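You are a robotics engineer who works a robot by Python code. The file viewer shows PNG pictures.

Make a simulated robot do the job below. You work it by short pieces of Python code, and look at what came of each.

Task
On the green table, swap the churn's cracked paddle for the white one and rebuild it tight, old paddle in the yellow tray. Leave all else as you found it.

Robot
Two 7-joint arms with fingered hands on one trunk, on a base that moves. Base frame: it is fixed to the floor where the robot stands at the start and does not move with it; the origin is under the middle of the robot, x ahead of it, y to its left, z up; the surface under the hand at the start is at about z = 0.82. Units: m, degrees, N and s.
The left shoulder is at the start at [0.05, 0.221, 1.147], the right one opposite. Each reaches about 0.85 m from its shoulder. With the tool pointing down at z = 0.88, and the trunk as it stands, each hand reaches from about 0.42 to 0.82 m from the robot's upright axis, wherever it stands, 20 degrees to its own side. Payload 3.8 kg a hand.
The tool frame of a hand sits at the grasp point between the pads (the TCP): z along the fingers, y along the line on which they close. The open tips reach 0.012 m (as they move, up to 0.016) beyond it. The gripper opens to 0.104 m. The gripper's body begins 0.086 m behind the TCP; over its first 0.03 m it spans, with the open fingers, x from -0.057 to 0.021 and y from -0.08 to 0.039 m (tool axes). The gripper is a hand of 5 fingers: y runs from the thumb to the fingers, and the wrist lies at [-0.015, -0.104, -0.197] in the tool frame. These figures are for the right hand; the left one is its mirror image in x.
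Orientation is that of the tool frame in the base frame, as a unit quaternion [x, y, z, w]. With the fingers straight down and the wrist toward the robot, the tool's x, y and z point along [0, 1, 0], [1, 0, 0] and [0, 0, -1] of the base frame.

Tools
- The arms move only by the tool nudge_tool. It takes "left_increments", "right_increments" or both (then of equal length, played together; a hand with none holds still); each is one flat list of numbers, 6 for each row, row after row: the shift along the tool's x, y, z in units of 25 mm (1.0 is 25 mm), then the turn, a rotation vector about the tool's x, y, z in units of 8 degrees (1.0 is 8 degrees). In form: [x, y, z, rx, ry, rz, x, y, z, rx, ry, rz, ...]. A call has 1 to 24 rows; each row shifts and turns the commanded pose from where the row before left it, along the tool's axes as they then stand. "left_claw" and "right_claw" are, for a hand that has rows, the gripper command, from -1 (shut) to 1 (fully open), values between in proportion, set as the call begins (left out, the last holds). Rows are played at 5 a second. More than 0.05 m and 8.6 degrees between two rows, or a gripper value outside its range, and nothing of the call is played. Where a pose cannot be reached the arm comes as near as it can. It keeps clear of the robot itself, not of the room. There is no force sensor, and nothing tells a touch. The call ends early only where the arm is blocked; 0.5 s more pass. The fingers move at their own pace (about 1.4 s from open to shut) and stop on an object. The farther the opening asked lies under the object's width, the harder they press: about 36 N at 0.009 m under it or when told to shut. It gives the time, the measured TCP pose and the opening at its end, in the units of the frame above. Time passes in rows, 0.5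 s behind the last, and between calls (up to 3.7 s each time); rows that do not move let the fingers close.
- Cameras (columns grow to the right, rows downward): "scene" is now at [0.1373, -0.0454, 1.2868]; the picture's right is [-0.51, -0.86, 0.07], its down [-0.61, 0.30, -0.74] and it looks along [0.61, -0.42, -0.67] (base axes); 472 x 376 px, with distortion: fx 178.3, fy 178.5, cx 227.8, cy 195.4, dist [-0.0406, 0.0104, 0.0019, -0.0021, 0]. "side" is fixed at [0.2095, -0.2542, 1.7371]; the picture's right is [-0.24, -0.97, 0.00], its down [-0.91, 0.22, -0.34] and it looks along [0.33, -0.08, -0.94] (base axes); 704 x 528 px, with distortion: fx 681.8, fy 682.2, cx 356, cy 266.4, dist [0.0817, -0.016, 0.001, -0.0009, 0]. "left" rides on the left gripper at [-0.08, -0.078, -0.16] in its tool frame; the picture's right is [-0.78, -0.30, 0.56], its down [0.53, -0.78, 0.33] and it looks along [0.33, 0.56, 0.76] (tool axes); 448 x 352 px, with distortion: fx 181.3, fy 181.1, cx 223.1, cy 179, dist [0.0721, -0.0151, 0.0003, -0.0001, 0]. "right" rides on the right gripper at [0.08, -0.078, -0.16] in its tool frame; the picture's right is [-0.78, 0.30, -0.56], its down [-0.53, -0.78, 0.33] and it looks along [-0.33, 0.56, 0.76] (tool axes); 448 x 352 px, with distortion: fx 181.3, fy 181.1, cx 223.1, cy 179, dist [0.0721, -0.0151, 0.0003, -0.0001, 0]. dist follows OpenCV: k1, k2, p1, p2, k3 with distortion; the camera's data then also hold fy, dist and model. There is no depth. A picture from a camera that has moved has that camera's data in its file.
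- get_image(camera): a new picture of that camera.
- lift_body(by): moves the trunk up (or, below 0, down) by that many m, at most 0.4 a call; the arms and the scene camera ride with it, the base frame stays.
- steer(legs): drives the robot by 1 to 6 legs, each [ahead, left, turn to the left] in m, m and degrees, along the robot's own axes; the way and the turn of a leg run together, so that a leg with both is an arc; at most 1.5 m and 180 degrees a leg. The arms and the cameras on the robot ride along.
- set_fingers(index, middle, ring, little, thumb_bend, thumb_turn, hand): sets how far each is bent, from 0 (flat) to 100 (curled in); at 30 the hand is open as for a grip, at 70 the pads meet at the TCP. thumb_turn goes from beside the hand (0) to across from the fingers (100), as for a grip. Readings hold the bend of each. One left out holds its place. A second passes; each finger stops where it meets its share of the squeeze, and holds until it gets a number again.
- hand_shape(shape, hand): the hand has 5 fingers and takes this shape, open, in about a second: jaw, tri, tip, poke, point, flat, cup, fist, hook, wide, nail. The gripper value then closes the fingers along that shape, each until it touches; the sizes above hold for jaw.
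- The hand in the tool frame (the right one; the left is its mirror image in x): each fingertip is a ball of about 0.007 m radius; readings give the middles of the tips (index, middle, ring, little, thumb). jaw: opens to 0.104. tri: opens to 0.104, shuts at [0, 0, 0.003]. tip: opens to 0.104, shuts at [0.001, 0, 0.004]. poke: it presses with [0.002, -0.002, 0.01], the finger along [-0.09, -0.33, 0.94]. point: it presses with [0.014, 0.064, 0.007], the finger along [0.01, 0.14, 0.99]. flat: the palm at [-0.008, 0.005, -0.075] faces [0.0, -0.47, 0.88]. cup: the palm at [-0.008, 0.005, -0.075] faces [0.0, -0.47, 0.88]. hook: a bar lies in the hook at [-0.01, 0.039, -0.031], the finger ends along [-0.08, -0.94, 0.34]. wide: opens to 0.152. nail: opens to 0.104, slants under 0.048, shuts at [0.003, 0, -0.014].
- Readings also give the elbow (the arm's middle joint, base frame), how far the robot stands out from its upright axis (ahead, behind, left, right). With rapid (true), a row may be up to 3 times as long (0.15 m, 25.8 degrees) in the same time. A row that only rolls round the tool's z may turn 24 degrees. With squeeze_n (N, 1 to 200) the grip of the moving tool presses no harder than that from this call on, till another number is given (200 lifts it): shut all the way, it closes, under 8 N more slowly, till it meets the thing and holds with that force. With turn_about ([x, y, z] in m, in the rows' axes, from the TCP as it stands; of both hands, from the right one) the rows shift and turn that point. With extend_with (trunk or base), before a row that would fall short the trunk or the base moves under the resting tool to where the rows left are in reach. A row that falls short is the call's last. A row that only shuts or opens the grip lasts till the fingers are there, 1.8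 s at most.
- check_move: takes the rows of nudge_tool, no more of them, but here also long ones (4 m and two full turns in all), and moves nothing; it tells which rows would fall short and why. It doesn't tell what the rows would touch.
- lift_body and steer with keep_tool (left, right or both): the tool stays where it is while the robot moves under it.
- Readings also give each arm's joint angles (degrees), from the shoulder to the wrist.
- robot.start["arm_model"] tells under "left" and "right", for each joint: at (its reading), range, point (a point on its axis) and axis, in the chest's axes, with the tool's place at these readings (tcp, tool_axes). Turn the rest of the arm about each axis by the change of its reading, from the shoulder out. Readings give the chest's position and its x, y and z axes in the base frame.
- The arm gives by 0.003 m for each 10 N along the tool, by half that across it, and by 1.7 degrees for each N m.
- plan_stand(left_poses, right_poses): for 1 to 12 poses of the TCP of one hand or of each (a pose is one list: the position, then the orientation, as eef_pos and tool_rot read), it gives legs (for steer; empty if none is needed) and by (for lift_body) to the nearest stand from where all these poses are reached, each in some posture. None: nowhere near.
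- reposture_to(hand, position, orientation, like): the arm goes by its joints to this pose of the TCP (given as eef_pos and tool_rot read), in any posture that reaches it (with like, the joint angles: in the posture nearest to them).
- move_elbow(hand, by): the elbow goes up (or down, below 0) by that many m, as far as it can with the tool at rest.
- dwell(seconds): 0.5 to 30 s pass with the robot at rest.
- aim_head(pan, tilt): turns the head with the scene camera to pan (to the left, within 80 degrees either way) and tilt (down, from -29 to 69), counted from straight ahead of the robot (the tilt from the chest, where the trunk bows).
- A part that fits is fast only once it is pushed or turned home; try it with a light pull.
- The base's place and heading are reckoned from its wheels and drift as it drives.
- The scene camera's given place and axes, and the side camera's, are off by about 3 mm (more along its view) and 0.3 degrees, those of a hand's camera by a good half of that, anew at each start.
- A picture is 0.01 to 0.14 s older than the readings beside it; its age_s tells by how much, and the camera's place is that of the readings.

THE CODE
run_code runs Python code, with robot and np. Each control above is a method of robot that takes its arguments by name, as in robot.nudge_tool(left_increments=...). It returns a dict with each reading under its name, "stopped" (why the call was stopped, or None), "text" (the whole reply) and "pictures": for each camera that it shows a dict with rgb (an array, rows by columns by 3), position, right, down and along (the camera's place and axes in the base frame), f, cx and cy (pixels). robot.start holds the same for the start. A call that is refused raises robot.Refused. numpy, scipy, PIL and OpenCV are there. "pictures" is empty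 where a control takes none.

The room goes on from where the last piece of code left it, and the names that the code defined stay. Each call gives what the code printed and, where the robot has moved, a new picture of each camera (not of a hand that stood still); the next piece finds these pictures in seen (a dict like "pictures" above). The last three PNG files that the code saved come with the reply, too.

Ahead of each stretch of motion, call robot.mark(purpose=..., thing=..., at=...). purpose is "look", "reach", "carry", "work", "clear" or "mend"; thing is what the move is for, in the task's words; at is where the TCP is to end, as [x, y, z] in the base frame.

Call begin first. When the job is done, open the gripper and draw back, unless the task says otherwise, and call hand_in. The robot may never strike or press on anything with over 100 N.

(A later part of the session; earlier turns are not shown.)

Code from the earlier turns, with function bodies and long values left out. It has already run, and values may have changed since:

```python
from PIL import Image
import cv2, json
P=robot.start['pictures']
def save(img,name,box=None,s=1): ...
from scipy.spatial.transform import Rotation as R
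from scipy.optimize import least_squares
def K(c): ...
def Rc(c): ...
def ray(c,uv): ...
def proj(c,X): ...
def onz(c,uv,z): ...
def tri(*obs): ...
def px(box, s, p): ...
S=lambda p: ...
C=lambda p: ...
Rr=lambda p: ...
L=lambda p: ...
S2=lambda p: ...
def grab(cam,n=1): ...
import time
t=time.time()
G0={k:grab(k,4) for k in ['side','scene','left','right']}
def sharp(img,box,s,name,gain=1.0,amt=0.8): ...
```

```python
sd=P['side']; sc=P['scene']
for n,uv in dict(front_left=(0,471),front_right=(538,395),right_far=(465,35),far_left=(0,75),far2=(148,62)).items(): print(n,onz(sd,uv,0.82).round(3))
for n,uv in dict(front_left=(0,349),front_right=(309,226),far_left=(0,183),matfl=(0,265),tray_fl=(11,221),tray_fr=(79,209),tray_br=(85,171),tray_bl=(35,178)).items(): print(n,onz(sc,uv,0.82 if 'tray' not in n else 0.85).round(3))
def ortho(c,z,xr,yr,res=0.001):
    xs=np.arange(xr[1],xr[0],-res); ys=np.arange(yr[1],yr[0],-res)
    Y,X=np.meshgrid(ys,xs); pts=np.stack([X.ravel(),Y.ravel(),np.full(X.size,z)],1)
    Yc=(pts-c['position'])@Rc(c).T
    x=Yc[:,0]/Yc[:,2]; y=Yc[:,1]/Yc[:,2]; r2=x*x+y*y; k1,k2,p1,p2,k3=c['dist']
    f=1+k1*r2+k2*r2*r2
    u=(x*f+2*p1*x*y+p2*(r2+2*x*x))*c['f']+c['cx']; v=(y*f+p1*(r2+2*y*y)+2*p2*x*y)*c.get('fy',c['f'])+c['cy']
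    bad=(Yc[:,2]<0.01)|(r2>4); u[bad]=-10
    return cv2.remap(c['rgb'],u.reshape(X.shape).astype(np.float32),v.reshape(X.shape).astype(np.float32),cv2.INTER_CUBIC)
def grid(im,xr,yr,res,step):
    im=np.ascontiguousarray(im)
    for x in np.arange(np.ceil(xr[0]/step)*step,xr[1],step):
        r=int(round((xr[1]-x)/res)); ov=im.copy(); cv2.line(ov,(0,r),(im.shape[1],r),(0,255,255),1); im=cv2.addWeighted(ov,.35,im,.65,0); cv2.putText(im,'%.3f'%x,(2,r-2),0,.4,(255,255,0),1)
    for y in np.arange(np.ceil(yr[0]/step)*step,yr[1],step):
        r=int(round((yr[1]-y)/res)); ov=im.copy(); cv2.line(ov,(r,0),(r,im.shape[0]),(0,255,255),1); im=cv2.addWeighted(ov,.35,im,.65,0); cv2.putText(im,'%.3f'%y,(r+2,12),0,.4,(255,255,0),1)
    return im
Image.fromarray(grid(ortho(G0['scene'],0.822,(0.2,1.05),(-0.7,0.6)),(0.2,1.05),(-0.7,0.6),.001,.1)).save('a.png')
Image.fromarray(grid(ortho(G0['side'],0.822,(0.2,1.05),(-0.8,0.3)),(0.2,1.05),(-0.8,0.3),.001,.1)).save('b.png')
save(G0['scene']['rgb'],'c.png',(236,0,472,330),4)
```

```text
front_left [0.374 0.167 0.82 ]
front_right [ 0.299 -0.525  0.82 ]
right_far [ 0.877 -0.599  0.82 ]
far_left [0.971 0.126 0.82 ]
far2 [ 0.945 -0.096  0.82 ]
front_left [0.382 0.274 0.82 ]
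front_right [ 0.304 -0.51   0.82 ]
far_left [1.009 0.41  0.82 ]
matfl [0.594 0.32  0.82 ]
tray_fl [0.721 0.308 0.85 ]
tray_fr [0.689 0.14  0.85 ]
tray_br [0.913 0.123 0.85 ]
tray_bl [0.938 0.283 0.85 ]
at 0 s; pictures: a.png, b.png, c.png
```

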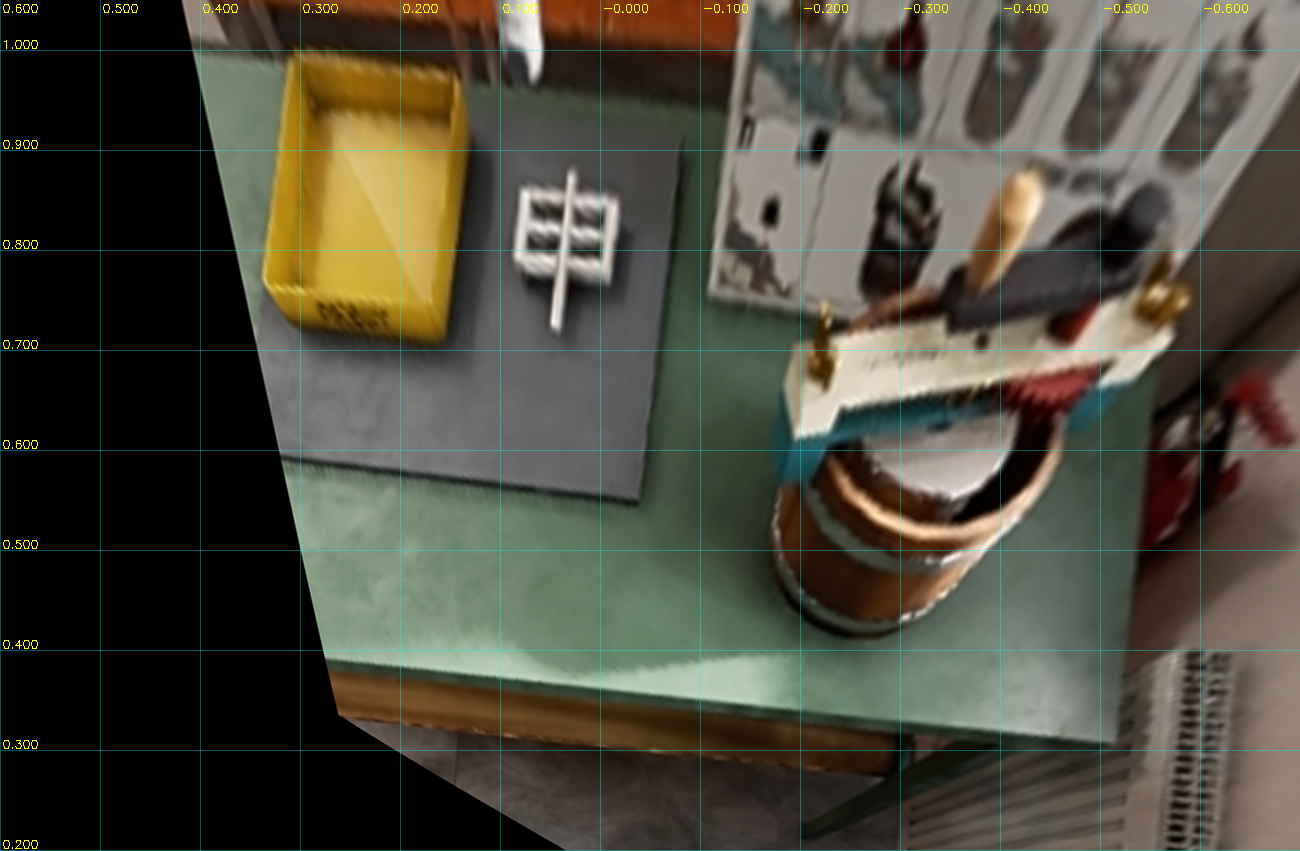

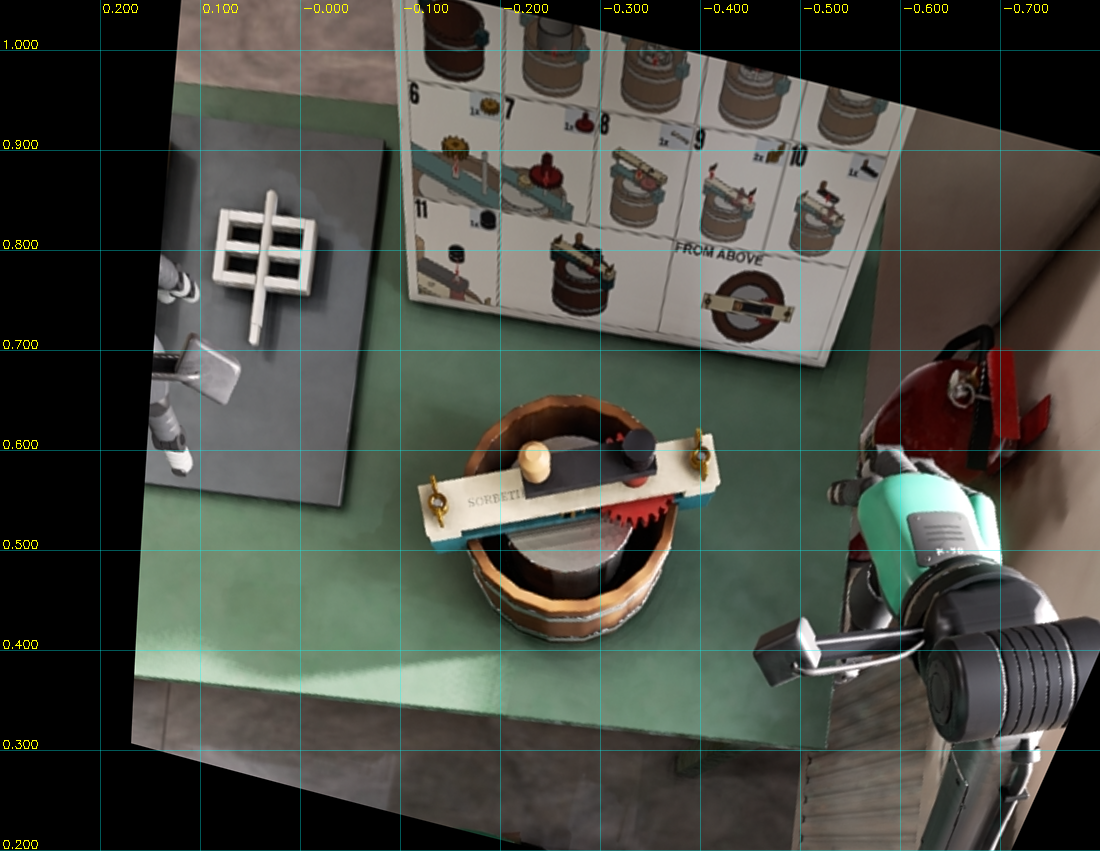

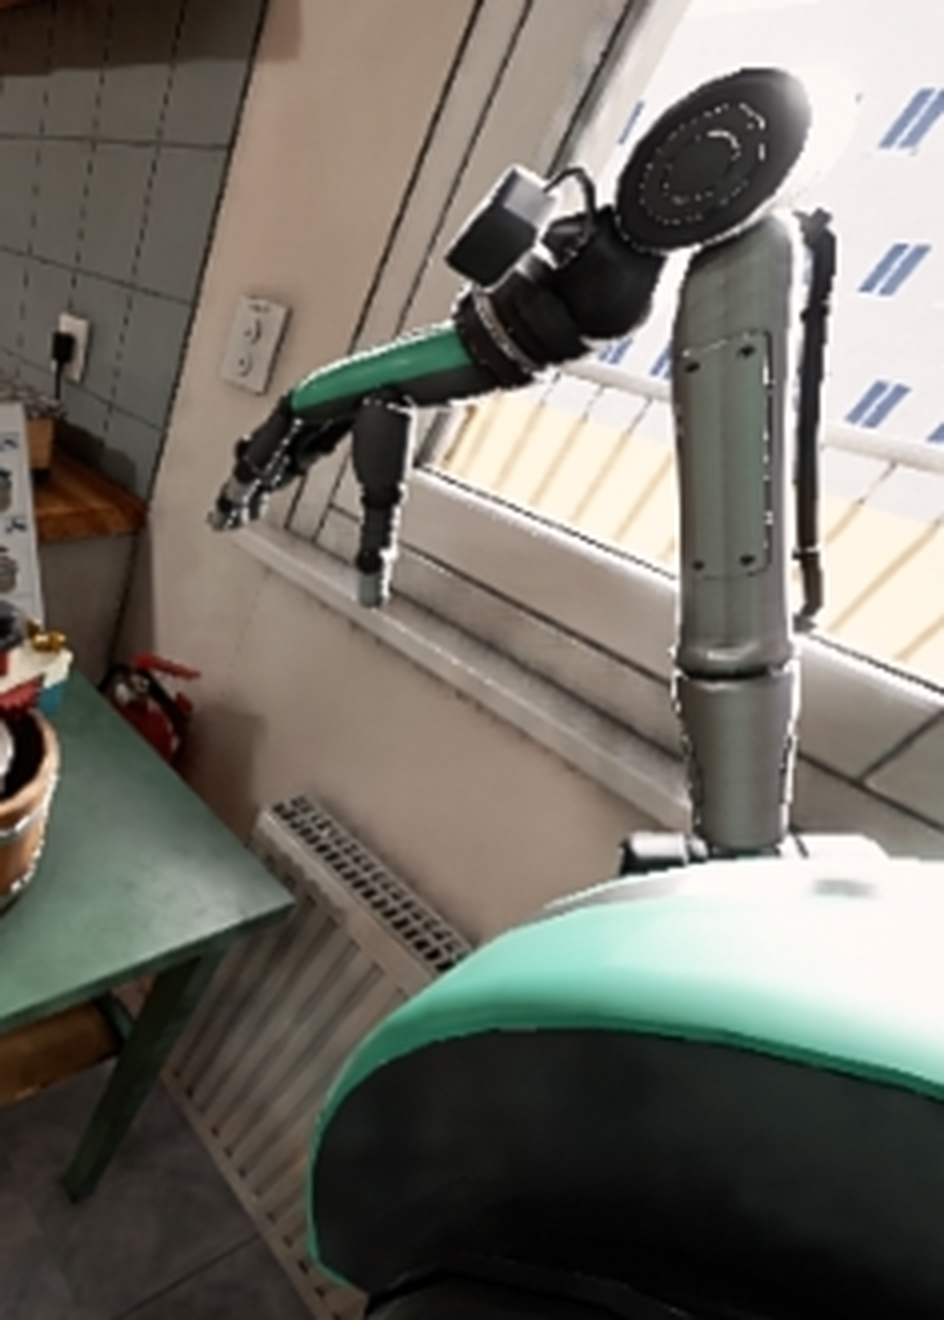

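```python
print('sill',tri((sd,(652,55)),(sc,(293,133.5))))
AM=robot.start['arm_model']
class Arm:
    def __init__(s,m):
        s.q0=np.radians(m['at']); s.rng=np.radians(m['range']); s.pt=np.array(m['point']); s.ax=np.array(m['axis']); s.ax/=np.linalg.norm(s.ax,axis=1)[:,None]
        s.tcp=np.array(m['tcp']); u,_,vt=np.linalg.svd(np.array(m['tool_axes']).T); s.R0=u@vt
    def fk(s,q):
        Rm=np.eye(3); t=np.zeros(3); pts=[];axs=[]
        for i in range(7):
            p=Rm@s.pt[i]+t; a=Rm@s.ax[i]; pts.append(p); axs.append(a)
            th=q[i]-s.q0[i]; Kx=np.array([[0,-a[2],a[1]],[a[2],0,-a[0]],[-a[1],a[0],0]])
            Ri=np.eye(3)+np.sin(th)*Kx+(1-np.cos(th))*Kx@Kx
            Rm=Ri@Rm; t=Ri@(t-p)+p
        return Rm@s.tcp+t,Rm@s.R0,np.array(pts),np.array(axs)
    def ik(s,p,Rt,q,it=60,margin=3,center=0.0):
        q=q.copy(); lo=s.rng[:,0]+np.radians(margin); hi=s.rng[:,1]-np.radians(margin)
        for k in range(it):
            x,Rx,pts,axs=s.fk(q)
            e=np.r_[p-x,0.3*R.from_matrix(Rt@Rx.T).as_rotvec()]
            if np.linalg.norm(e)<2e-4: break
            J=np.vstack([np.cross(axs,x-pts).T,0.3*axs.T])
            free=np.ones(7,bool)
            for _ in range(3):
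                Jf=J*free; dq=Jf.T@np.linalg.solve(Jf@Jf.T+1e-4*np.eye(6),e)
                blk=((q<=lo+1e-6)&(dq<0))|((q>=hi-1e-6)&(dq>0))
                if not (blk&free).any(): break
                free&=~blk
            m=np.abs(dq).max()
            if m>0.25: dq*=0.25/m
            q=np.clip(q+dq,lo,hi)
        return q,np.linalg.norm(e)
ARM={h:Arm(AM[h]) for h in AM}
RD=np.array([[0,1,0],[1,0,0],[0,0,-1.]]).T
def Rz(a): return R.from_euler('z',a,degrees=True).as_matrix()
def Ry(a): return R.from_euler('y',a,degrees=True).as_matrix()
def Rx(a): return R.from_euler('x',a,degrees=True).as_matrix()
def down(yaw,pitch=0): # pitch>0: fingers lean forward (wrist lower)
    return Rz(yaw)@Ry(-pitch)@RD
def chest(rd): return np.array(rd['chest position']),np.array(rd['chest axes']).T
def yawrange(h,p,cp,cR,pitch=0):
    a=ARM[h]; out=[]
    q,e=a.ik(cR.T@(p-cp),cR.T@down(0,pitch),a.q0,200)
    if e>1e-3: return None
    for sg in (-1,1):
        qq=q.copy(); last=0
        for y in range(5,200,5):
            q2,e=a.ik(cR.T@(p-cp),cR.T@down(sg*y,pitch),qq)
            if e>1e-3: break
            qq=q2; last=sg*y
        out.append(last)
    return out,np.degrees(q).round(0)
cp,cR=chest(robot.start)
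for dz in (0,0.1,0.2):
    for h in ('left','right'):
        for n,p in dict(nutL=(0.4835,-0.16,1.0),nutR=(0.521,-0.373,1.0),table=(0.48,-0.0,0.84)).items():
            print(dz,h,n,yawrange(h,np.array(p),cp+[0,0,dz],cR))
```

```text
sill (array([ 0.6888, -0.7851,  0.9486]), array([-0.3, -0.3,  1.5,  0.7]))
0 left nutL ([-140, 45], array([  78.,   -9.,  -63.,   86.,   26., -108.,   69.]))
0 left nutR None
0 left table ([-195, 100], array([ 53.,  23., -64., 111.,  17., -93.,  66.]))
0 right nutL ([-130, 195], array([  59.,   46.,  -38.,  126.,   45., -102.,   52.]))
0 right nutR ([-155, 140], array([ 37.,  63.,  -7., 110.,  59., -85.,  21.]))
0 right table ([-100, 195], array([ 47.,  20., -58., 111.,  12., -95.,  60.]))
0.1 left nutL ([-140, 45], array([ 68.,  -6., -70.,  86.,  19., -99.,  72.]))
0.1 left nutR None
0.1 left table ([-185, 75], array([ 46.,  23., -69., 102.,   9., -80.,  69.]))
0.1 right nutL ([-120, 195], array([ 38.,  42., -34., 126.,  29., -93.,  47.]))
0.1 right nutR ([-155, 170], array([ 20.,  50.,   2., 110.,  46., -80.,  14.]))
0.1 right table ([-75, 190], array([ 32.,  16., -53., 102.,  -1., -81.,  55.]))
0.2 left nutL ([-130, 40], array([ 59.,  -5., -75.,  80.,  13., -88.,  75.]))
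0.2 left nutR None
0.2 left table ([-135, 95], array([ 41.,  19., -73.,  86.,   2., -66.,  73.]))
0.2 right nutL ([-85, 195], array([ 21.,  34., -29., 120.,  14., -81.,  40.]))
0.2 right nutR ([-195, 165], array([ 12.,  39.,   3., 104.,  36., -70.,   6.]))
0.2 right table ([-95, 135], array([ 22.,   9., -47.,  86., -12., -65.,  52.]))
at 0 s; pictures: none, as the robot has not moved
```

```python
def crop(c,box,s,gain=1.0,gamma=1.0,amt=0.5):
    img=c['rgb'] if isinstance(c,dict) else c
    M=np.array([[s,0,-box[0]*s+(s-1)/2],[0,s,-box[1]*s+(s-1)/2]],float)
    im=cv2.warpAffine(img,M,(int((box[2]-box[0])*s),int((box[3]-box[1])*s)),flags=cv2.INTER_CUBIC).astype(float)
    bl=cv2.GaussianBlur(im,(0,0),s*0.8)
    im=np.clip((im+amt*(im-bl))*gain,0,255)
    return (255*(im/255)**gamma).astype(np.uint8)
def ticks(im,box,s,step=10):
    im=np.ascontiguousarray(im)
    for u in range(int(np.ceil(box[0]/step)*step),int(box[2]),step):
        x=int((u-box[0])*s+(s-1)/2); cv2.line(im,(x,0),(x,8),(0,255,255),1); cv2.putText(im,str(u),(x-10,20),0,.38,(0,255,255),1)
    for v in range(int(np.ceil(box[1]/step)*step),int(box[3]),step):
        y=int((v-box[1])*s+(s-1)/2); cv2.line(im,(0,y),(8,y),(0,255,255),1); cv2.putText(im,str(v),(10,y+4),0,.38,(0,255,255),1)
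    return im
def around(c,X,half,size=500,gain=1,gamma=1,lines=None,pts=None,tick=True):
    uv=proj(c,X)[0]; d=(np.array(X)-c['position'])@Rc(c)[2]; h=int(np.ceil(half*c['f']/d))
    box=(int(uv[0])-h,int(uv[1])-h,int(uv[0])+h,int(uv[1])+h); s=size/(2*h)
    im=crop(c,box,s,gain,gamma); im=cv2.resize(im,(size,size)) if im.shape[:2]!=(size,size) else im
    im=np.ascontiguousarray(im)
    tp=lambda Q:((proj(c,Q)-box[:2])*s+(s-1)/2)
    for Ln in (lines or []):
        col=(0,255,0)
        if isinstance(Ln,tuple): Ln,col=Ln
        cv2.polylines(im,[(tp(Ln)*16).astype(np.int32)],False,col,1,cv2.LINE_AA,4)
    for p in (pts if pts is not None else []):
        q=tp(p)[0]; cv2.drawMarker(im,(int(round(q[0])),int(round(q[1]))),(255,0,255),cv2.MARKER_CROSS,9,1)
    return ticks(im,box,s,5 if h<22 else (10 if h<60 else 20)) if tick else im
def sheet(ims,name,cols=3):
    h=max(i.shape[0] for i in ims); w=max(i.shape[1] for i in ims); rows=(len(ims)+cols-1)//cols
    o=np.zeros((rows*h,min(cols,len(ims))*w,3),np.uint8)
    for k,i in enumerate(ims): o[(k//cols)*h:(k//cols)*h+i.shape[0],(k%cols)*w:(k%cols)*w+i.shape[1]]=i
    Image.fromarray(o).save(name)
G0['left']=P['left']; G0['right']=P['right']
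sheet([around(G0[k],(0.4835,-0.16,0.985),0.05,700) for k in G0],'a.png',2)
sheet([around(G0[k],(0.519,-0.36,0.99),0.055,700) for k in ['side','scene','right']],'b.png',2)
```

```text
at 0 s; pictures: a.png, b.png
```

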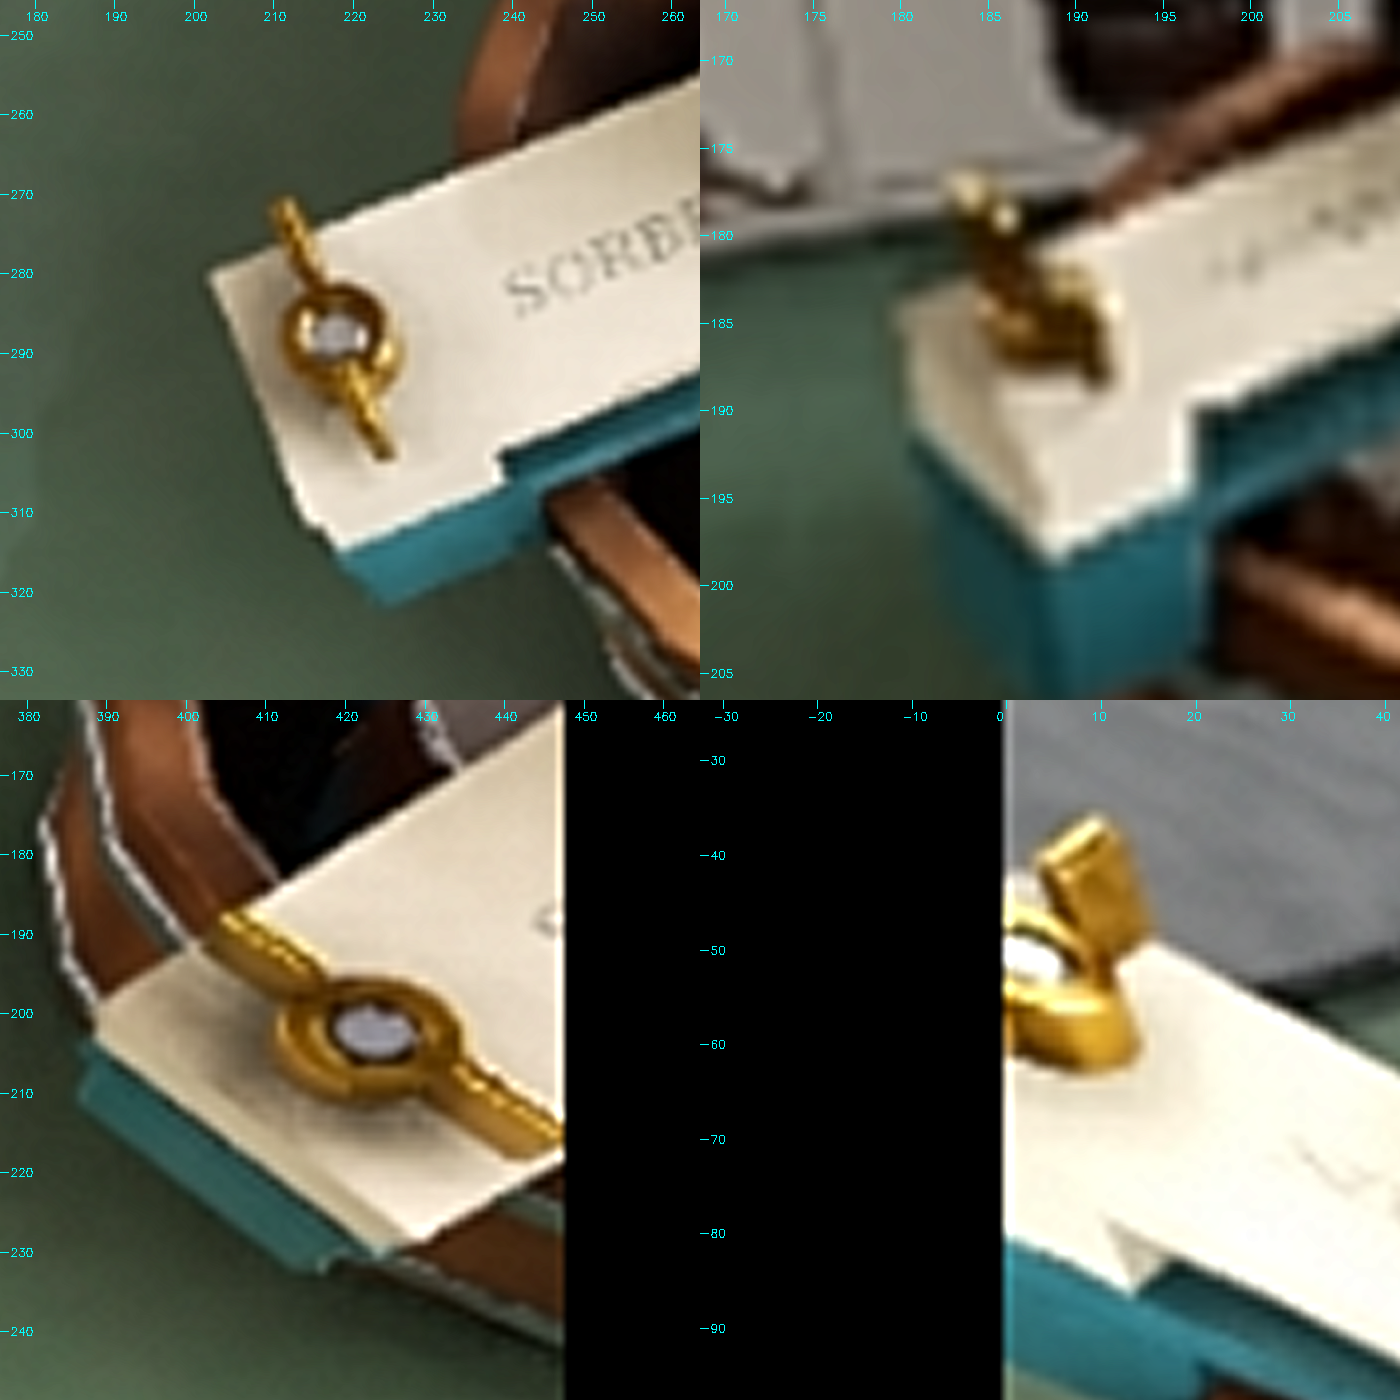

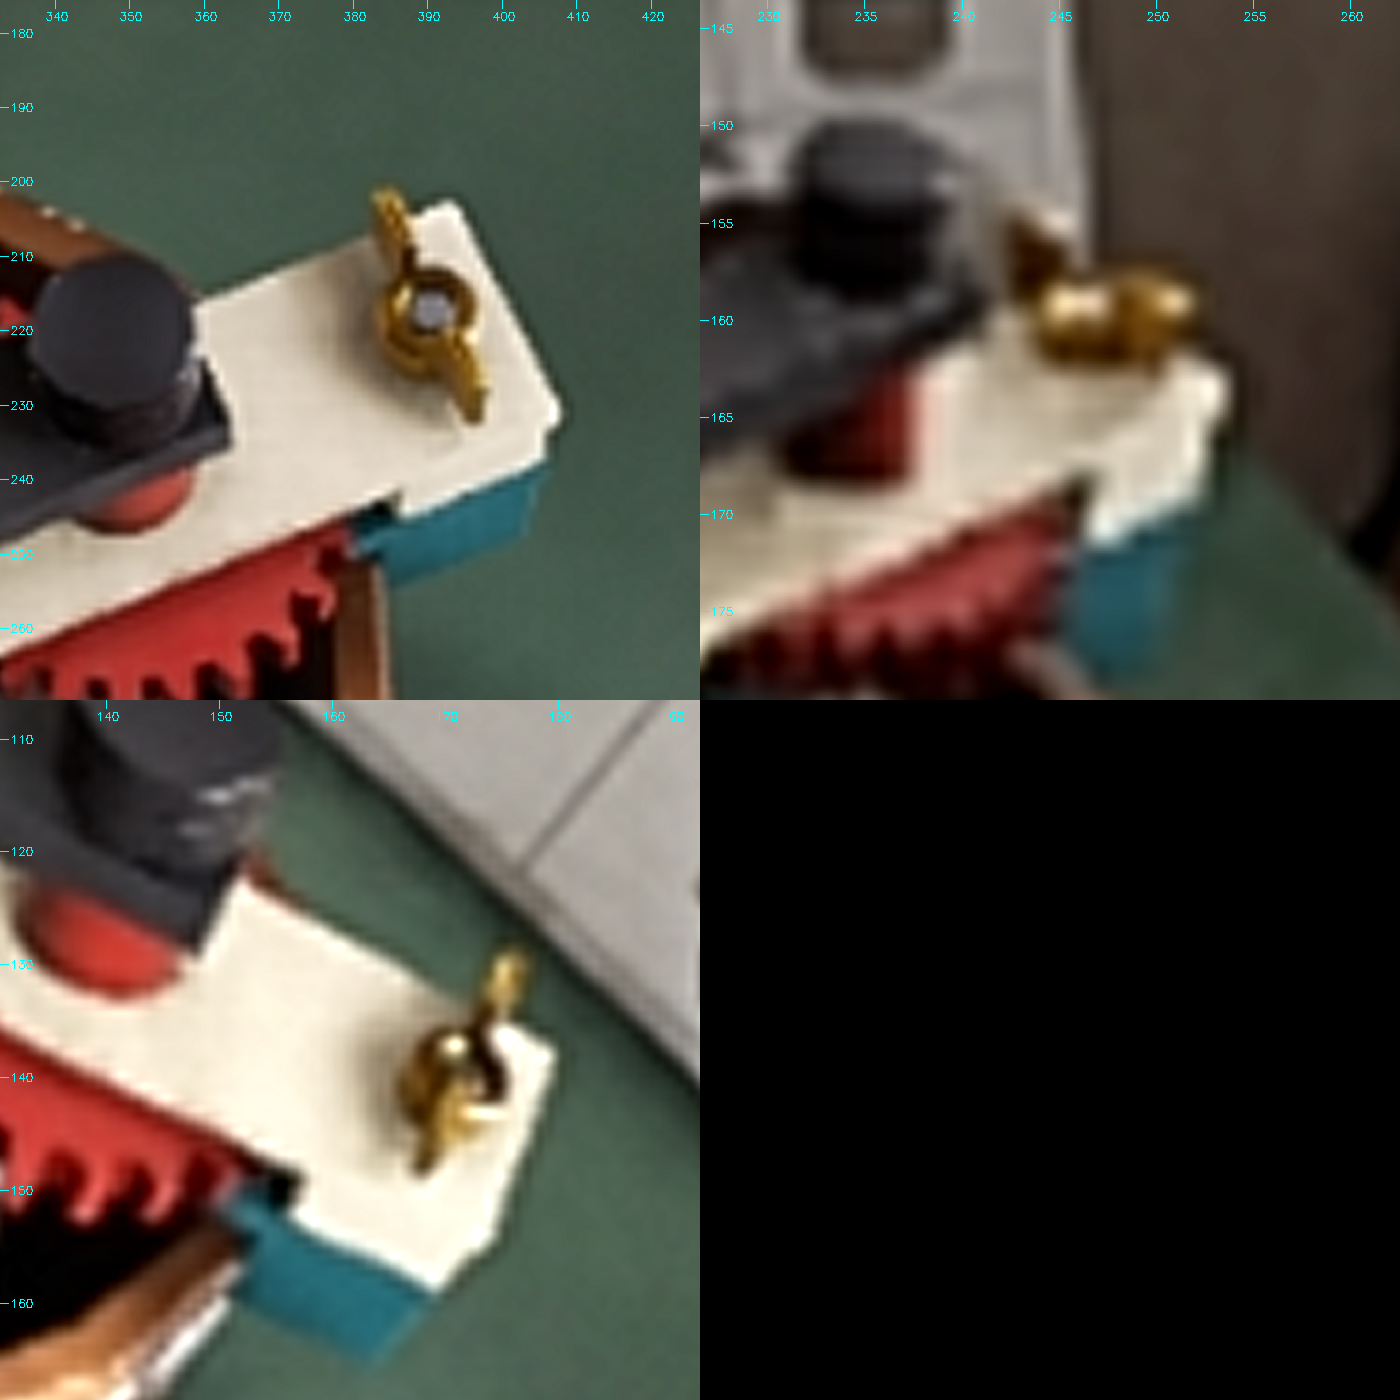

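```python
def abox(c,X,half,size):
    uv=proj(c,X)[0]; d=(np.array(X)-c['position'])@Rc(c)[2]; h=int(np.ceil(half*c['f']/d))
    return (int(uv[0])-h,int(uv[1])-h,int(uv[0])+h,int(uv[1])+h),size/(2*h)
def picker(cams,X,half,size,cols):
    def pk(x,y):
        k=int(y//size)*cols+int(x//size); c=cams[k]; b,s=abox(c,X,half,size)
        return c,px(b,s,(x%size,y%size))
    return pk
A=picker([G0[k] for k in G0],(0.4835,-0.16,0.985),0.05,700,2)
B=picker([G0[k] for k in ['side','scene','right']],(0.519,-0.36,0.99),0.055,700,2)
# model: u along bridge to the right, v forward
names=['cx','cy','th','zc','hl','hw','zf','fo','fi','zl','su','zs','zcu','zcap','ucap','zb']
x0=np.array([0.502,-0.266,10,0.99,0.122,0.018,0.972,0.12,0.096,0.94,0.108,0.998,0.985,1.036,0.054,0.963])
def W(m,u,v,z):
    t=np.radians(m['th']); return np.array([m['cx']+v*np.cos(t)+u*np.sin(t),m['cy']+v*np.sin(t)-u*np.cos(t),z])
obs=[(A(209,276),lambda m:(-m['hl'],m['hw'],m['zc'])),(A(338,553),lambda m:(-m['fo'],-m['hw'],m['zf'])),(A(385,605),lambda m:(-m['fo'],-m['hw'],m['zl'])),
 (A(503,484),lambda m:(-m['fi'],-m['hw'],m['zf'])),(A(497,454),lambda m:(-m['fi'],-m['hw'],m['zcu'])),(A(304,522),lambda m:(-m['hl'],-m['hw'],m['zcu'])),
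 (A(336,334),lambda m:(-m['su'],0,m['zs'])),(A(374,1031),lambda m:(-m['su'],0,m['zs'])),(A(1022,960),lambda m:(-m['su'],0,m['zs'])),
 (A(1052,560),lambda m:(-m['fo'],-m['hw'],m['zf'])),(A(1195,505),lambda m:(-m['fi'],-m['hw'],m['zf'])),(A(1195,412),lambda m:(-m['fi'],-m['hw'],m['zcu'])),
 (A(893,310),lambda m:(-m['hl'],m['hw'],m['zc'])),(A(1134,1296),lambda m:(-m['fi'],-m['hw'],m['zf'])),(A(1110,1220),lambda m:(-m['fi'],-m['hw'],m['zcu'])),
 (A(100,1005),lambda m:(-m['hl'],m['hw'],m['zc'])),(A(425,1240),lambda m:(-m['hl'],-m['hw'],m['zc'])),(A(78,1098),lambda m:(-m['fo'],m['hw'],m['zl'])),(A(322,1273),lambda m:(-m['fo'],-m['hw'],m['zl'])),
 (A(1203,1362),lambda m:(-m['fi'],-m['hw'],m['zb'])),(A(547,503),lambda m:(-m['fi'],-m['hw'],m['zb'])) if False else (B(431,311),lambda m:(m['su'],0,m['zs'])),
 (B(455,199),lambda m:(m['hl'],m['hw'],m['zc'])),(B(561,407),lambda m:(m['hl'],-m['hw'],m['zc'])),(B(547,460),lambda m:(m['fo'],-m['hw'],m['zf'])),(B(533,531),lambda m:(m['fo'],-m['hw'],m['zl'])),
 (B(399,517),lambda m:(m['fi'],-m['hw'],m['zf'])),(B(390,588),lambda m:(m['fi'],-m['hw'],m['zl'])),
 (B(556,1050),lambda m:(m['hl'],m['hw'],m['zc'])),(B(434,1292),lambda m:(m['fo'],-m['hw'],m['zf'])),(B(377,1364),lambda m:(m['fo'],-m['hw'],m['zl'])),(B(291,1215),lambda m:(m['fi'],-m['hw'],m['zf'])),
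 (B(1093,547),lambda m:(m['fi'],-m['hw'],m['zf'])),(B(1200,500),lambda m:(m['fo'],-m['hw'],m['zf'])),
 (B(113,328),lambda m:(m['ucap'],0,m['zcap'])),(B(867,160),lambda m:(m['ucap'],0,m['zcap'])),((G0['right'],Rr((735,540))[1]),lambda m:(m['ucap'],0,m['zcap']))]
def adj(c,d):
    c=dict(c); Rm=Rc(c); c['position']=np.array(c['position'])+Rm.T@d[:3]; Rn=R.from_rotvec(d[3:]).as_matrix()@Rm
    c['right'],c['down'],c['along']=Rn; return c
cams=list(G0)
def res(x):
    m=dict(zip(names,x)); D=x[len(names):].reshape(-1,6); cc={id(G0[k]):adj(G0[k],D[i]) for i,k in enumerate(cams)}
    r=[(proj(cc[id(c)],W(m,*f(m)))[0]-uv)/0.4 for (c,uv),f in obs]
    pr=[D[i]/np.r_[[0.002]*3,[np.radians(.2)]*3]/(1 if k in('side','scene') else .55) for i,k in enumerate(cams)]
    return np.concatenate(r+pr)
o=least_squares(res,np.r_[x0,np.zeros(24)])
M0=dict(zip(names,o.x)); print({k:round(v,4) for k,v in M0.items()})
print((o.fun[:2*len(obs)]*.4).reshape(-1,2).round(1).tolist()); print(o.x[len(names):].reshape(-1,6).round(4))
print(np.sqrt(np.diag(np.linalg.inv(o.jac.T@o.jac)))[:len(names)].round(4))
```

```text
{'cx': np.float64(0.5028), 'cy': np.float64(-0.2656), 'th': np.float64(10.0206), 'zc': np.float64(0.99), 'hl': np.float64(0.1221), 'hw': np.float64(0.0193), 'zf': np.float64(0.9667), 'fo': np.float64(0.121), 'fi': np.float64(0.0946), 'zl': np.float64(0.9337), 'su': np.float64(0.1083), 'zs': np.float64(0.9994), 'zcu': np.float64(0.9819), 'zcap': np.float64(1.0406), 'ucap': np.float64(0.0536), 'zb': np.float64(0.9508)}
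[[0.1, -0.1], [0.1, -0.3], [-0.6, 0.7], [0.7, -0.4], [-0.7, -0.4], [0.9, 0.4], [-0.3, -0.1], [-0.0, 0.5], [1.0, -0.2], [-0.4, 0.3], [0.1, -0.6], [-0.1, 0.4], [-0.2, 0.1], [1.2, 0.0], [0.2, -0.3], [0.8, 0.5], [-0.9, -0.7], [-0.4, -1.4], [0.7, 0.9], [-2.7, 1.1], [0.3, -0.5], [0.4, 0.2], [-0.1, -0.8], [-0.4, -0.1], [-0.3, 0.3], [-0.2, 0.4], [-0.0, 0.5], [0.2, 0.2], [0.5, -0.5], [0.2, -0.2], [-0.4, 0.0], [0.0, -0.1], [0.1, -0.3], [0.2, 0.3], [0.7, 0.0], [-0.1, -0.3]]
[[ 0.0004 -0.0012  0.0007  0.0001  0.0017 -0.0008]
 [ 0.0018 -0.0002 -0.002  -0.0019 -0.0037 -0.0007]
 [ 0.0002 -0.0004  0.0007 -0.0009 -0.0004  0.0002]
 [-0.0005 -0.     -0.0004  0.0004  0.0016  0.0014]]
[0.001  0.0009 0.1387 0.0018 0.0004 0.0002 0.0017 0.0005 0.0004 0.002
 0.0004 0.0016 0.0017 0.0016 0.0004 0.0019]
at 0 s; pictures: none, as the robot has not moved
```

```python
def pose(rd,h): return np.array(rd[h+'_eef_pos']),R.from_quat(rd[h+'_tool_rot']).as_matrix()
def tips(rd,h):
    p,Rm=pose(rd,h); return p+np.array(rd[h+'_fingertips'])@Rm.T
st=robot.start
tl=tips(st,'left'); tr=tips(st,'right')
sheet([around(G0['scene'],pose(st,'left')[0]+[0,0,.04],0.11,700,gamma=.7,pts=tl),around(G0['left'],pose(st,'left')[0],0.1,700,gamma=.7,pts=tl),
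 around(G0['side'],pose(st,'right')[0]+[0,0,.04],0.11,700,gamma=.7,pts=tr),around(G0['right'],pose(st,'right')[0],0.1,700,gamma=.7,pts=tr)],'a.png',2)
sheet([around(G0['side'],pose(st,'left')[0],0.09,700,gamma=.7,pts=tl),around(G0['scene'],pose(st,'right')[0]+[0,0,.04],0.11,700,gamma=.7,pts=tr)],'b.png',2)
print([m for m in dir(robot) if not m.startswith('_')])
```

```text
['Refused', 'start']
at 0 s; pictures: a.png, b.png
```

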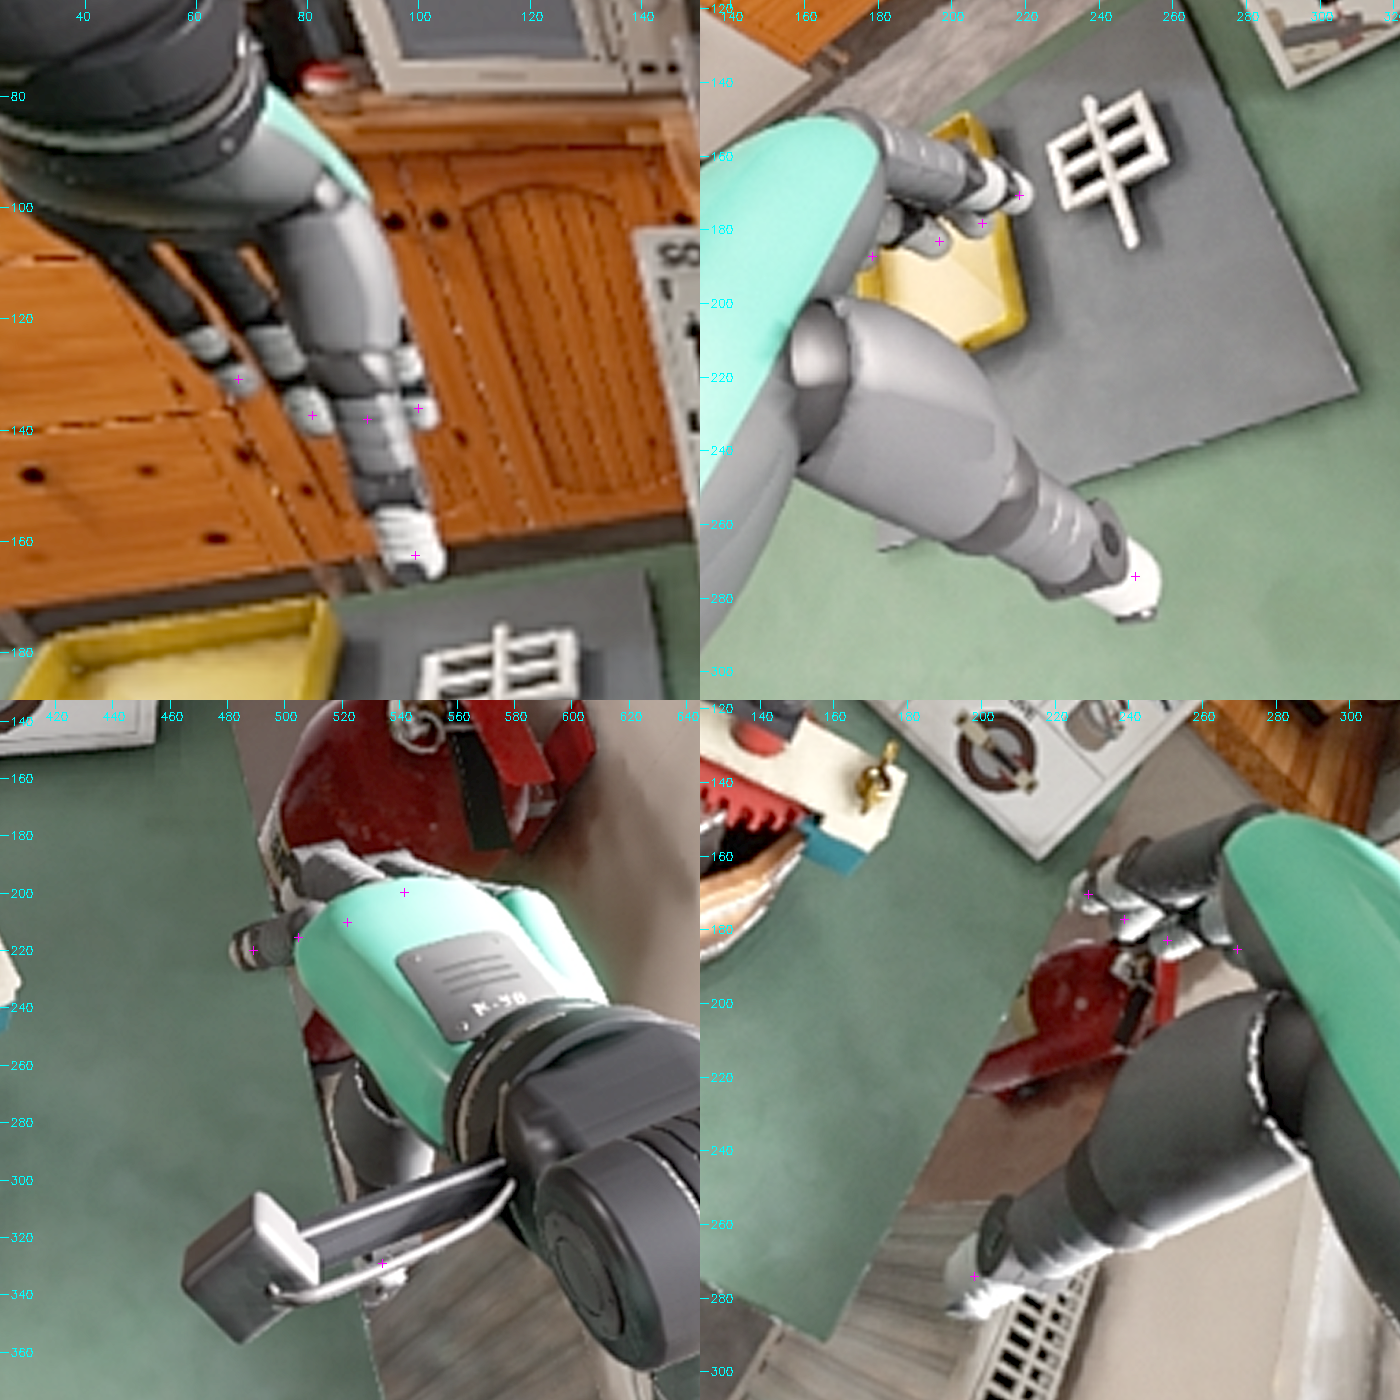

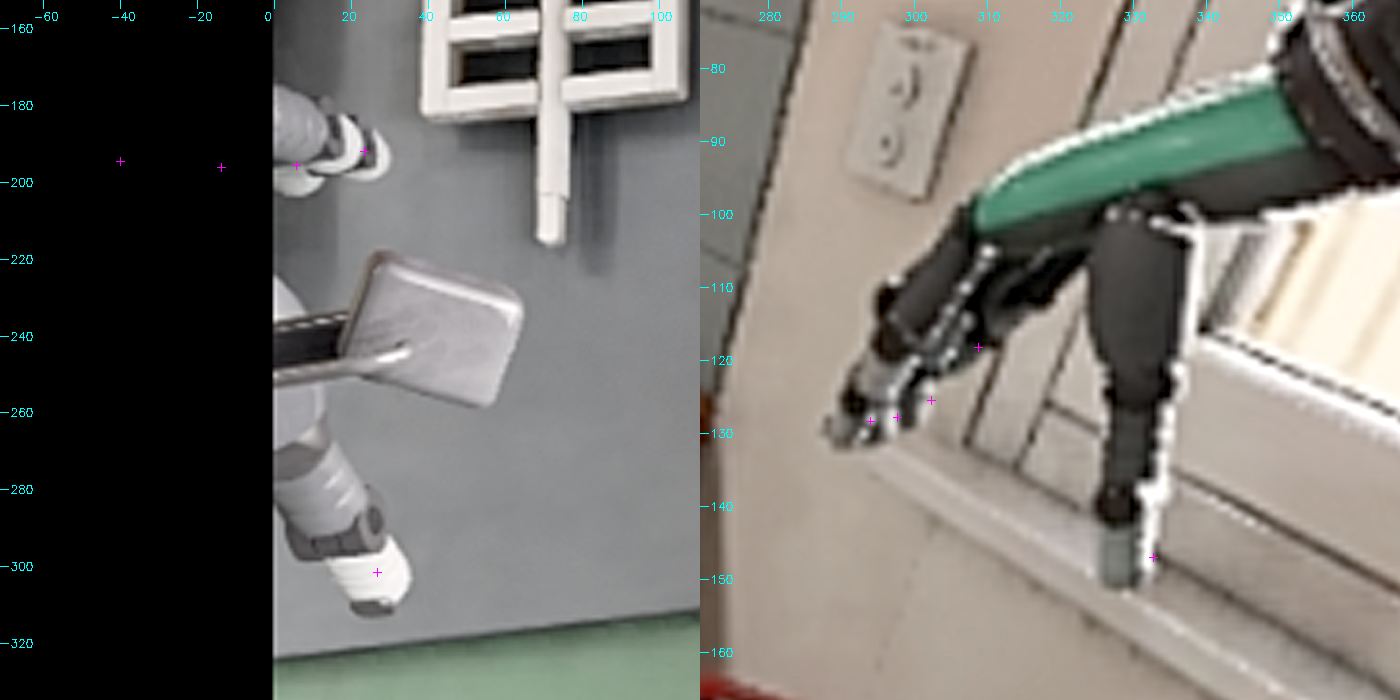

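```python
def lean(yaw,side,pitch=0): # side>0: tool z tilts toward tool +x
    return down(yaw,pitch)@Ry(side)
rng=np.random.default_rng(0)
def reach(h,p,Rt,cp,cR,n=6):
    a=ARM[h]; best=None
    for i in range(n):
        q0=a.q0 if i==0 else a.q0+rng.normal(size=7)*0.6
        q,e=a.ik(cR.T@(np.array(p)-cp),cR.T@Rt,np.clip(q0,a.rng[:,0]+.1,a.rng[:,1]-.1),120)
        if e<1e-3:
            mg=np.degrees(np.minimum(q-a.rng[:,0],a.rng[:,1]-q)).min()
            if best is None or mg>best[0]: best=(round(mg),np.degrees(q).round(0).tolist())
    return best
for dx,dy in ((0,0),(0,-0.1),(0.0,-0.15)):
    c2=cp+[dx,dy,0.12]
    print('shift',dx,dy)
    print(' L nut',yawrange('left',np.array((0.4835,-0.16,1.005)),c2,cR),' R nut',yawrange('right',np.array((0.521,-0.373,1.005)),c2,cR))
    print(' L centre',yawrange('left',np.array((0.503,-0.266,0.97)),c2,cR))
    print(' L pick',reach('left',(0.70,0.034,0.86),lean(-97,45),c2,cR))
    for y in (-60,-30,0,20): print(' L insert',y,reach('left',(0.503,-0.266,0.975),lean(y,-45),c2,cR),reach('left',(0.503,-0.266,1.1),lean(y,-45),c2,cR))
    print(' L tray',reach('left',(0.74,0.22,0.88),lean(-90,45),c2,cR))
    print(' R unit down',reach('right',(0.48,-0.02,0.84),lean(10,0),c2,cR))
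```

```text
shift 0 0
 L nut ([-140, 45], array([ 66.,  -6., -71.,  85.,  18., -97.,  72.]))  R nut ([-195, 170], array([ 18.,  48.,   2., 109.,  44., -79.,  13.]))
 L centre None
 L pick (39, [66.0, 16.0, -75.0, 44.0, 114.0, -28.0, -120.0])
 L insert -60 None None
 L insert -30 (21, [65.0, -2.0, -70.0, 64.0, 70.0, -38.0, 35.0]) (20, [70.0, -3.0, -58.0, 73.0, 63.0, -54.0, 44.0])
 L insert 0 (24, [68.0, 1.0, -85.0, 81.0, 19.0, -47.0, 111.0]) (25, [79.0, 2.0, -77.0, 88.0, 32.0, -59.0, 106.0])
 L insert 20 (17, [70.0, -6.0, -90.0, 80.0, 9.0, -66.0, 135.0]) (18, [87.0, -5.0, -87.0, 88.0, 26.0, -75.0, 133.0])
 L tray (24, [66.0, 20.0, -50.0, 26.0, 110.0, -46.0, -137.0])
 R unit down (42, [57.0, 32.0, -83.0, 102.0, 18.0, -67.0, 70.0])
shift 0 -0.1
 L nut ([-185, 110], array([  61.,   12.,  -65.,  104.,   19., -100.,   68.]))  R nut ([-140, 195], array([ 27.,  47., -15., 116.,  37., -82.,  30.]))
 L centre ([-125, 35], array([ 65.,  -7., -72.,  78.,  17., -91.,  71.]))
 L pick (44, [61.0, 25.0, -60.0, 46.0, 111.0, -38.0, -128.0])
 L insert -60 (23, [74.0, 0.0, -74.0, 44.0, 117.0, -63.0, -20.0]) (27, [93.0, 7.0, -89.0, 56.0, 137.0, -60.0, -11.0])
 L insert -30 (39, [61.0, 16.0, -67.0, 81.0, 74.0, -41.0, 33.0]) (38, [67.0, 15.0, -58.0, 89.0, 72.0, -56.0, 43.0])
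 L insert 0 (41, [54.0, 18.0, -70.0, 98.0, 20.0, -49.0, 95.0]) (38, [67.0, 18.0, -66.0, 106.0, 33.0, -63.0, 95.0])
 L insert 20 (34, [50.0, 11.0, -71.0, 100.0, -1.0, -68.0, 115.0]) (37, [88.0, 15.0, -88.0, 107.0, 28.0, -74.0, 135.0])
 L tray None
 R unit down (30, [37.0, 7.0, -60.0, 89.0, -0.0, -74.0, 52.0])
shift 0.0 -0.15
 L nut ([-195, 115], array([ 58.,  20., -62., 112.,  21., -99.,  65.]))  R nut ([-135, 195], array([ 33.,  45., -25., 118.,  33., -85.,  36.]))
 L centre ([-140, 60], array([ 62.,   2., -70.,  89.,  17., -93.,  70.]))
 L pick (41, [69.0, 30.0, -81.0, 43.0, -40.0, 37.0, 39.0])
 L insert -60 (29, [65.0, 6.0, -56.0, 53.0, 99.0, -71.0, -17.0]) (37, [82.0, 14.0, -69.0, 63.0, 116.0, -69.0, -5.0])
 L insert -30 (43, [51.0, 20.0, -54.0, 87.0, 72.0, -49.0, 26.0]) (46, [65.0, 23.0, -55.0, 94.0, 76.0, -57.0, 40.0])
 L insert 0 (40, [36.0, 17.0, -50.0, 104.0, 22.0, -54.0, 73.0]) (32, [47.0, 14.0, -44.0, 112.0, 28.0, -72.0, 75.0])
 L insert 20 (37, [57.0, 22.0, -77.0, 107.0, 4.0, -66.0, 122.0]) (29, [49.0, 11.0, -53.0, 115.0, 8.0, -84.0, 99.0])
 L tray None
 R unit down (26, [50.0, 3.0, -74.0, 80.0, 7.0, -74.0, 65.0])
at 0 s; pictures: none, as the robot has not moved
```

```python
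print('leg foot',onz(sc,(255,298),0.0).round(3),onz(sd,(440,437),0.0).round(3),'base front',onz(sc,(240,348),0.2).round(3),'radiator',tri((sc,(302,203)),(sd,(511,262))))
for dy,dz in ((-0.08,0.06),(-0.08,0.1),(-0.1,0.06),(-0.1,0.1)):
    c2=cp+[0,dy,dz]
    print('shift',dy,dz)
    print(' L nut',yawrange('left',np.array((0.4835,-0.16,1.005)),c2,cR),' R nut',yawrange('right',np.array((0.521,-0.373,1.005)),c2,cR))
    print(' L nut high',yawrange('left',np.array((0.4835,-0.16,1.1)),c2,cR))
    print(' L centre',yawrange('left',np.array((0.503,-0.266,0.97)),c2,cR))
    print(' L tray',reach('left',(0.74,0.21,0.88),lean(-90,45),c2,cR))
```

```text
leg foot [ 0.352 -0.493  0.   ] [ 0.338 -0.499  0.   ] base front [ 0.176 -0.229  0.2  ] radiator (array([ 0.4798, -0.5577,  0.8114]), array([-18.8,  -9.6,   5.1,   5.3]))
shift -0.08 0.06
 L nut ([-175, 90], array([  67.,    7.,  -63.,  102.,   24., -106.,   67.]))  R nut ([-145, 185], array([ 35.,  54., -15., 117.,  47., -86.,  30.]))
 L nut high ([-165, 85], array([  82.,    5.,  -60.,  100.,   36., -112.,   69.]))
 L centre ([-120, 25], array([ 71., -12., -69.,  76.,  20., -96.,  70.]))
 L tray (29, [64.0, 20.0, -11.0, 31.0, 73.0, -63.0, -133.0])
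shift -0.08 0.1
 L nut ([-175, 95], array([  64.,    8.,  -65.,  102.,   21., -102.,   68.]))  R nut ([-145, 190], array([ 28.,  50., -12., 116.,  41., -83.,  27.]))
 L nut high ([-170, 85], array([  73.,    4.,  -59.,  102.,   28., -111.,   66.]))
 L centre ([-120, 25], array([ 68., -11., -71.,  74.,  18., -92.,  71.]))
 L tray None
shift -0.1 0.06
 L nut ([-185, 105], array([  66.,   10.,  -61.,  106.,   24., -106.,   66.]))  R nut ([-140, 190], array([ 38.,  53., -19., 118.,  45., -87.,  33.]))
 L nut high ([-170, 95], array([  81.,    9.,  -59.,  103.,   38., -112.,   69.]))
 L centre ([-130, 35], array([ 70.,  -8., -68.,  81.,  20., -97.,  70.]))
 L tray (22, [77.0, 30.0, -73.0, 24.0, 135.0, -53.0, -141.0])
shift -0.1 0.1
 L nut ([-185, 110], array([  63.,   11.,  -64.,  105.,   21., -102.,   67.]))  R nut ([-140, 190], array([ 31.,  50., -16., 117.,  40., -83.,  31.]))
 L nut high ([-175, 100], array([  72.,    7.,  -58.,  105.,   29., -111.,   65.]))
 L centre ([-125, 35], array([ 66.,  -7., -71.,  79.,  18., -93.,  71.]))
 L tray None
at 0 s; pictures: none, as the robot has not moved
```

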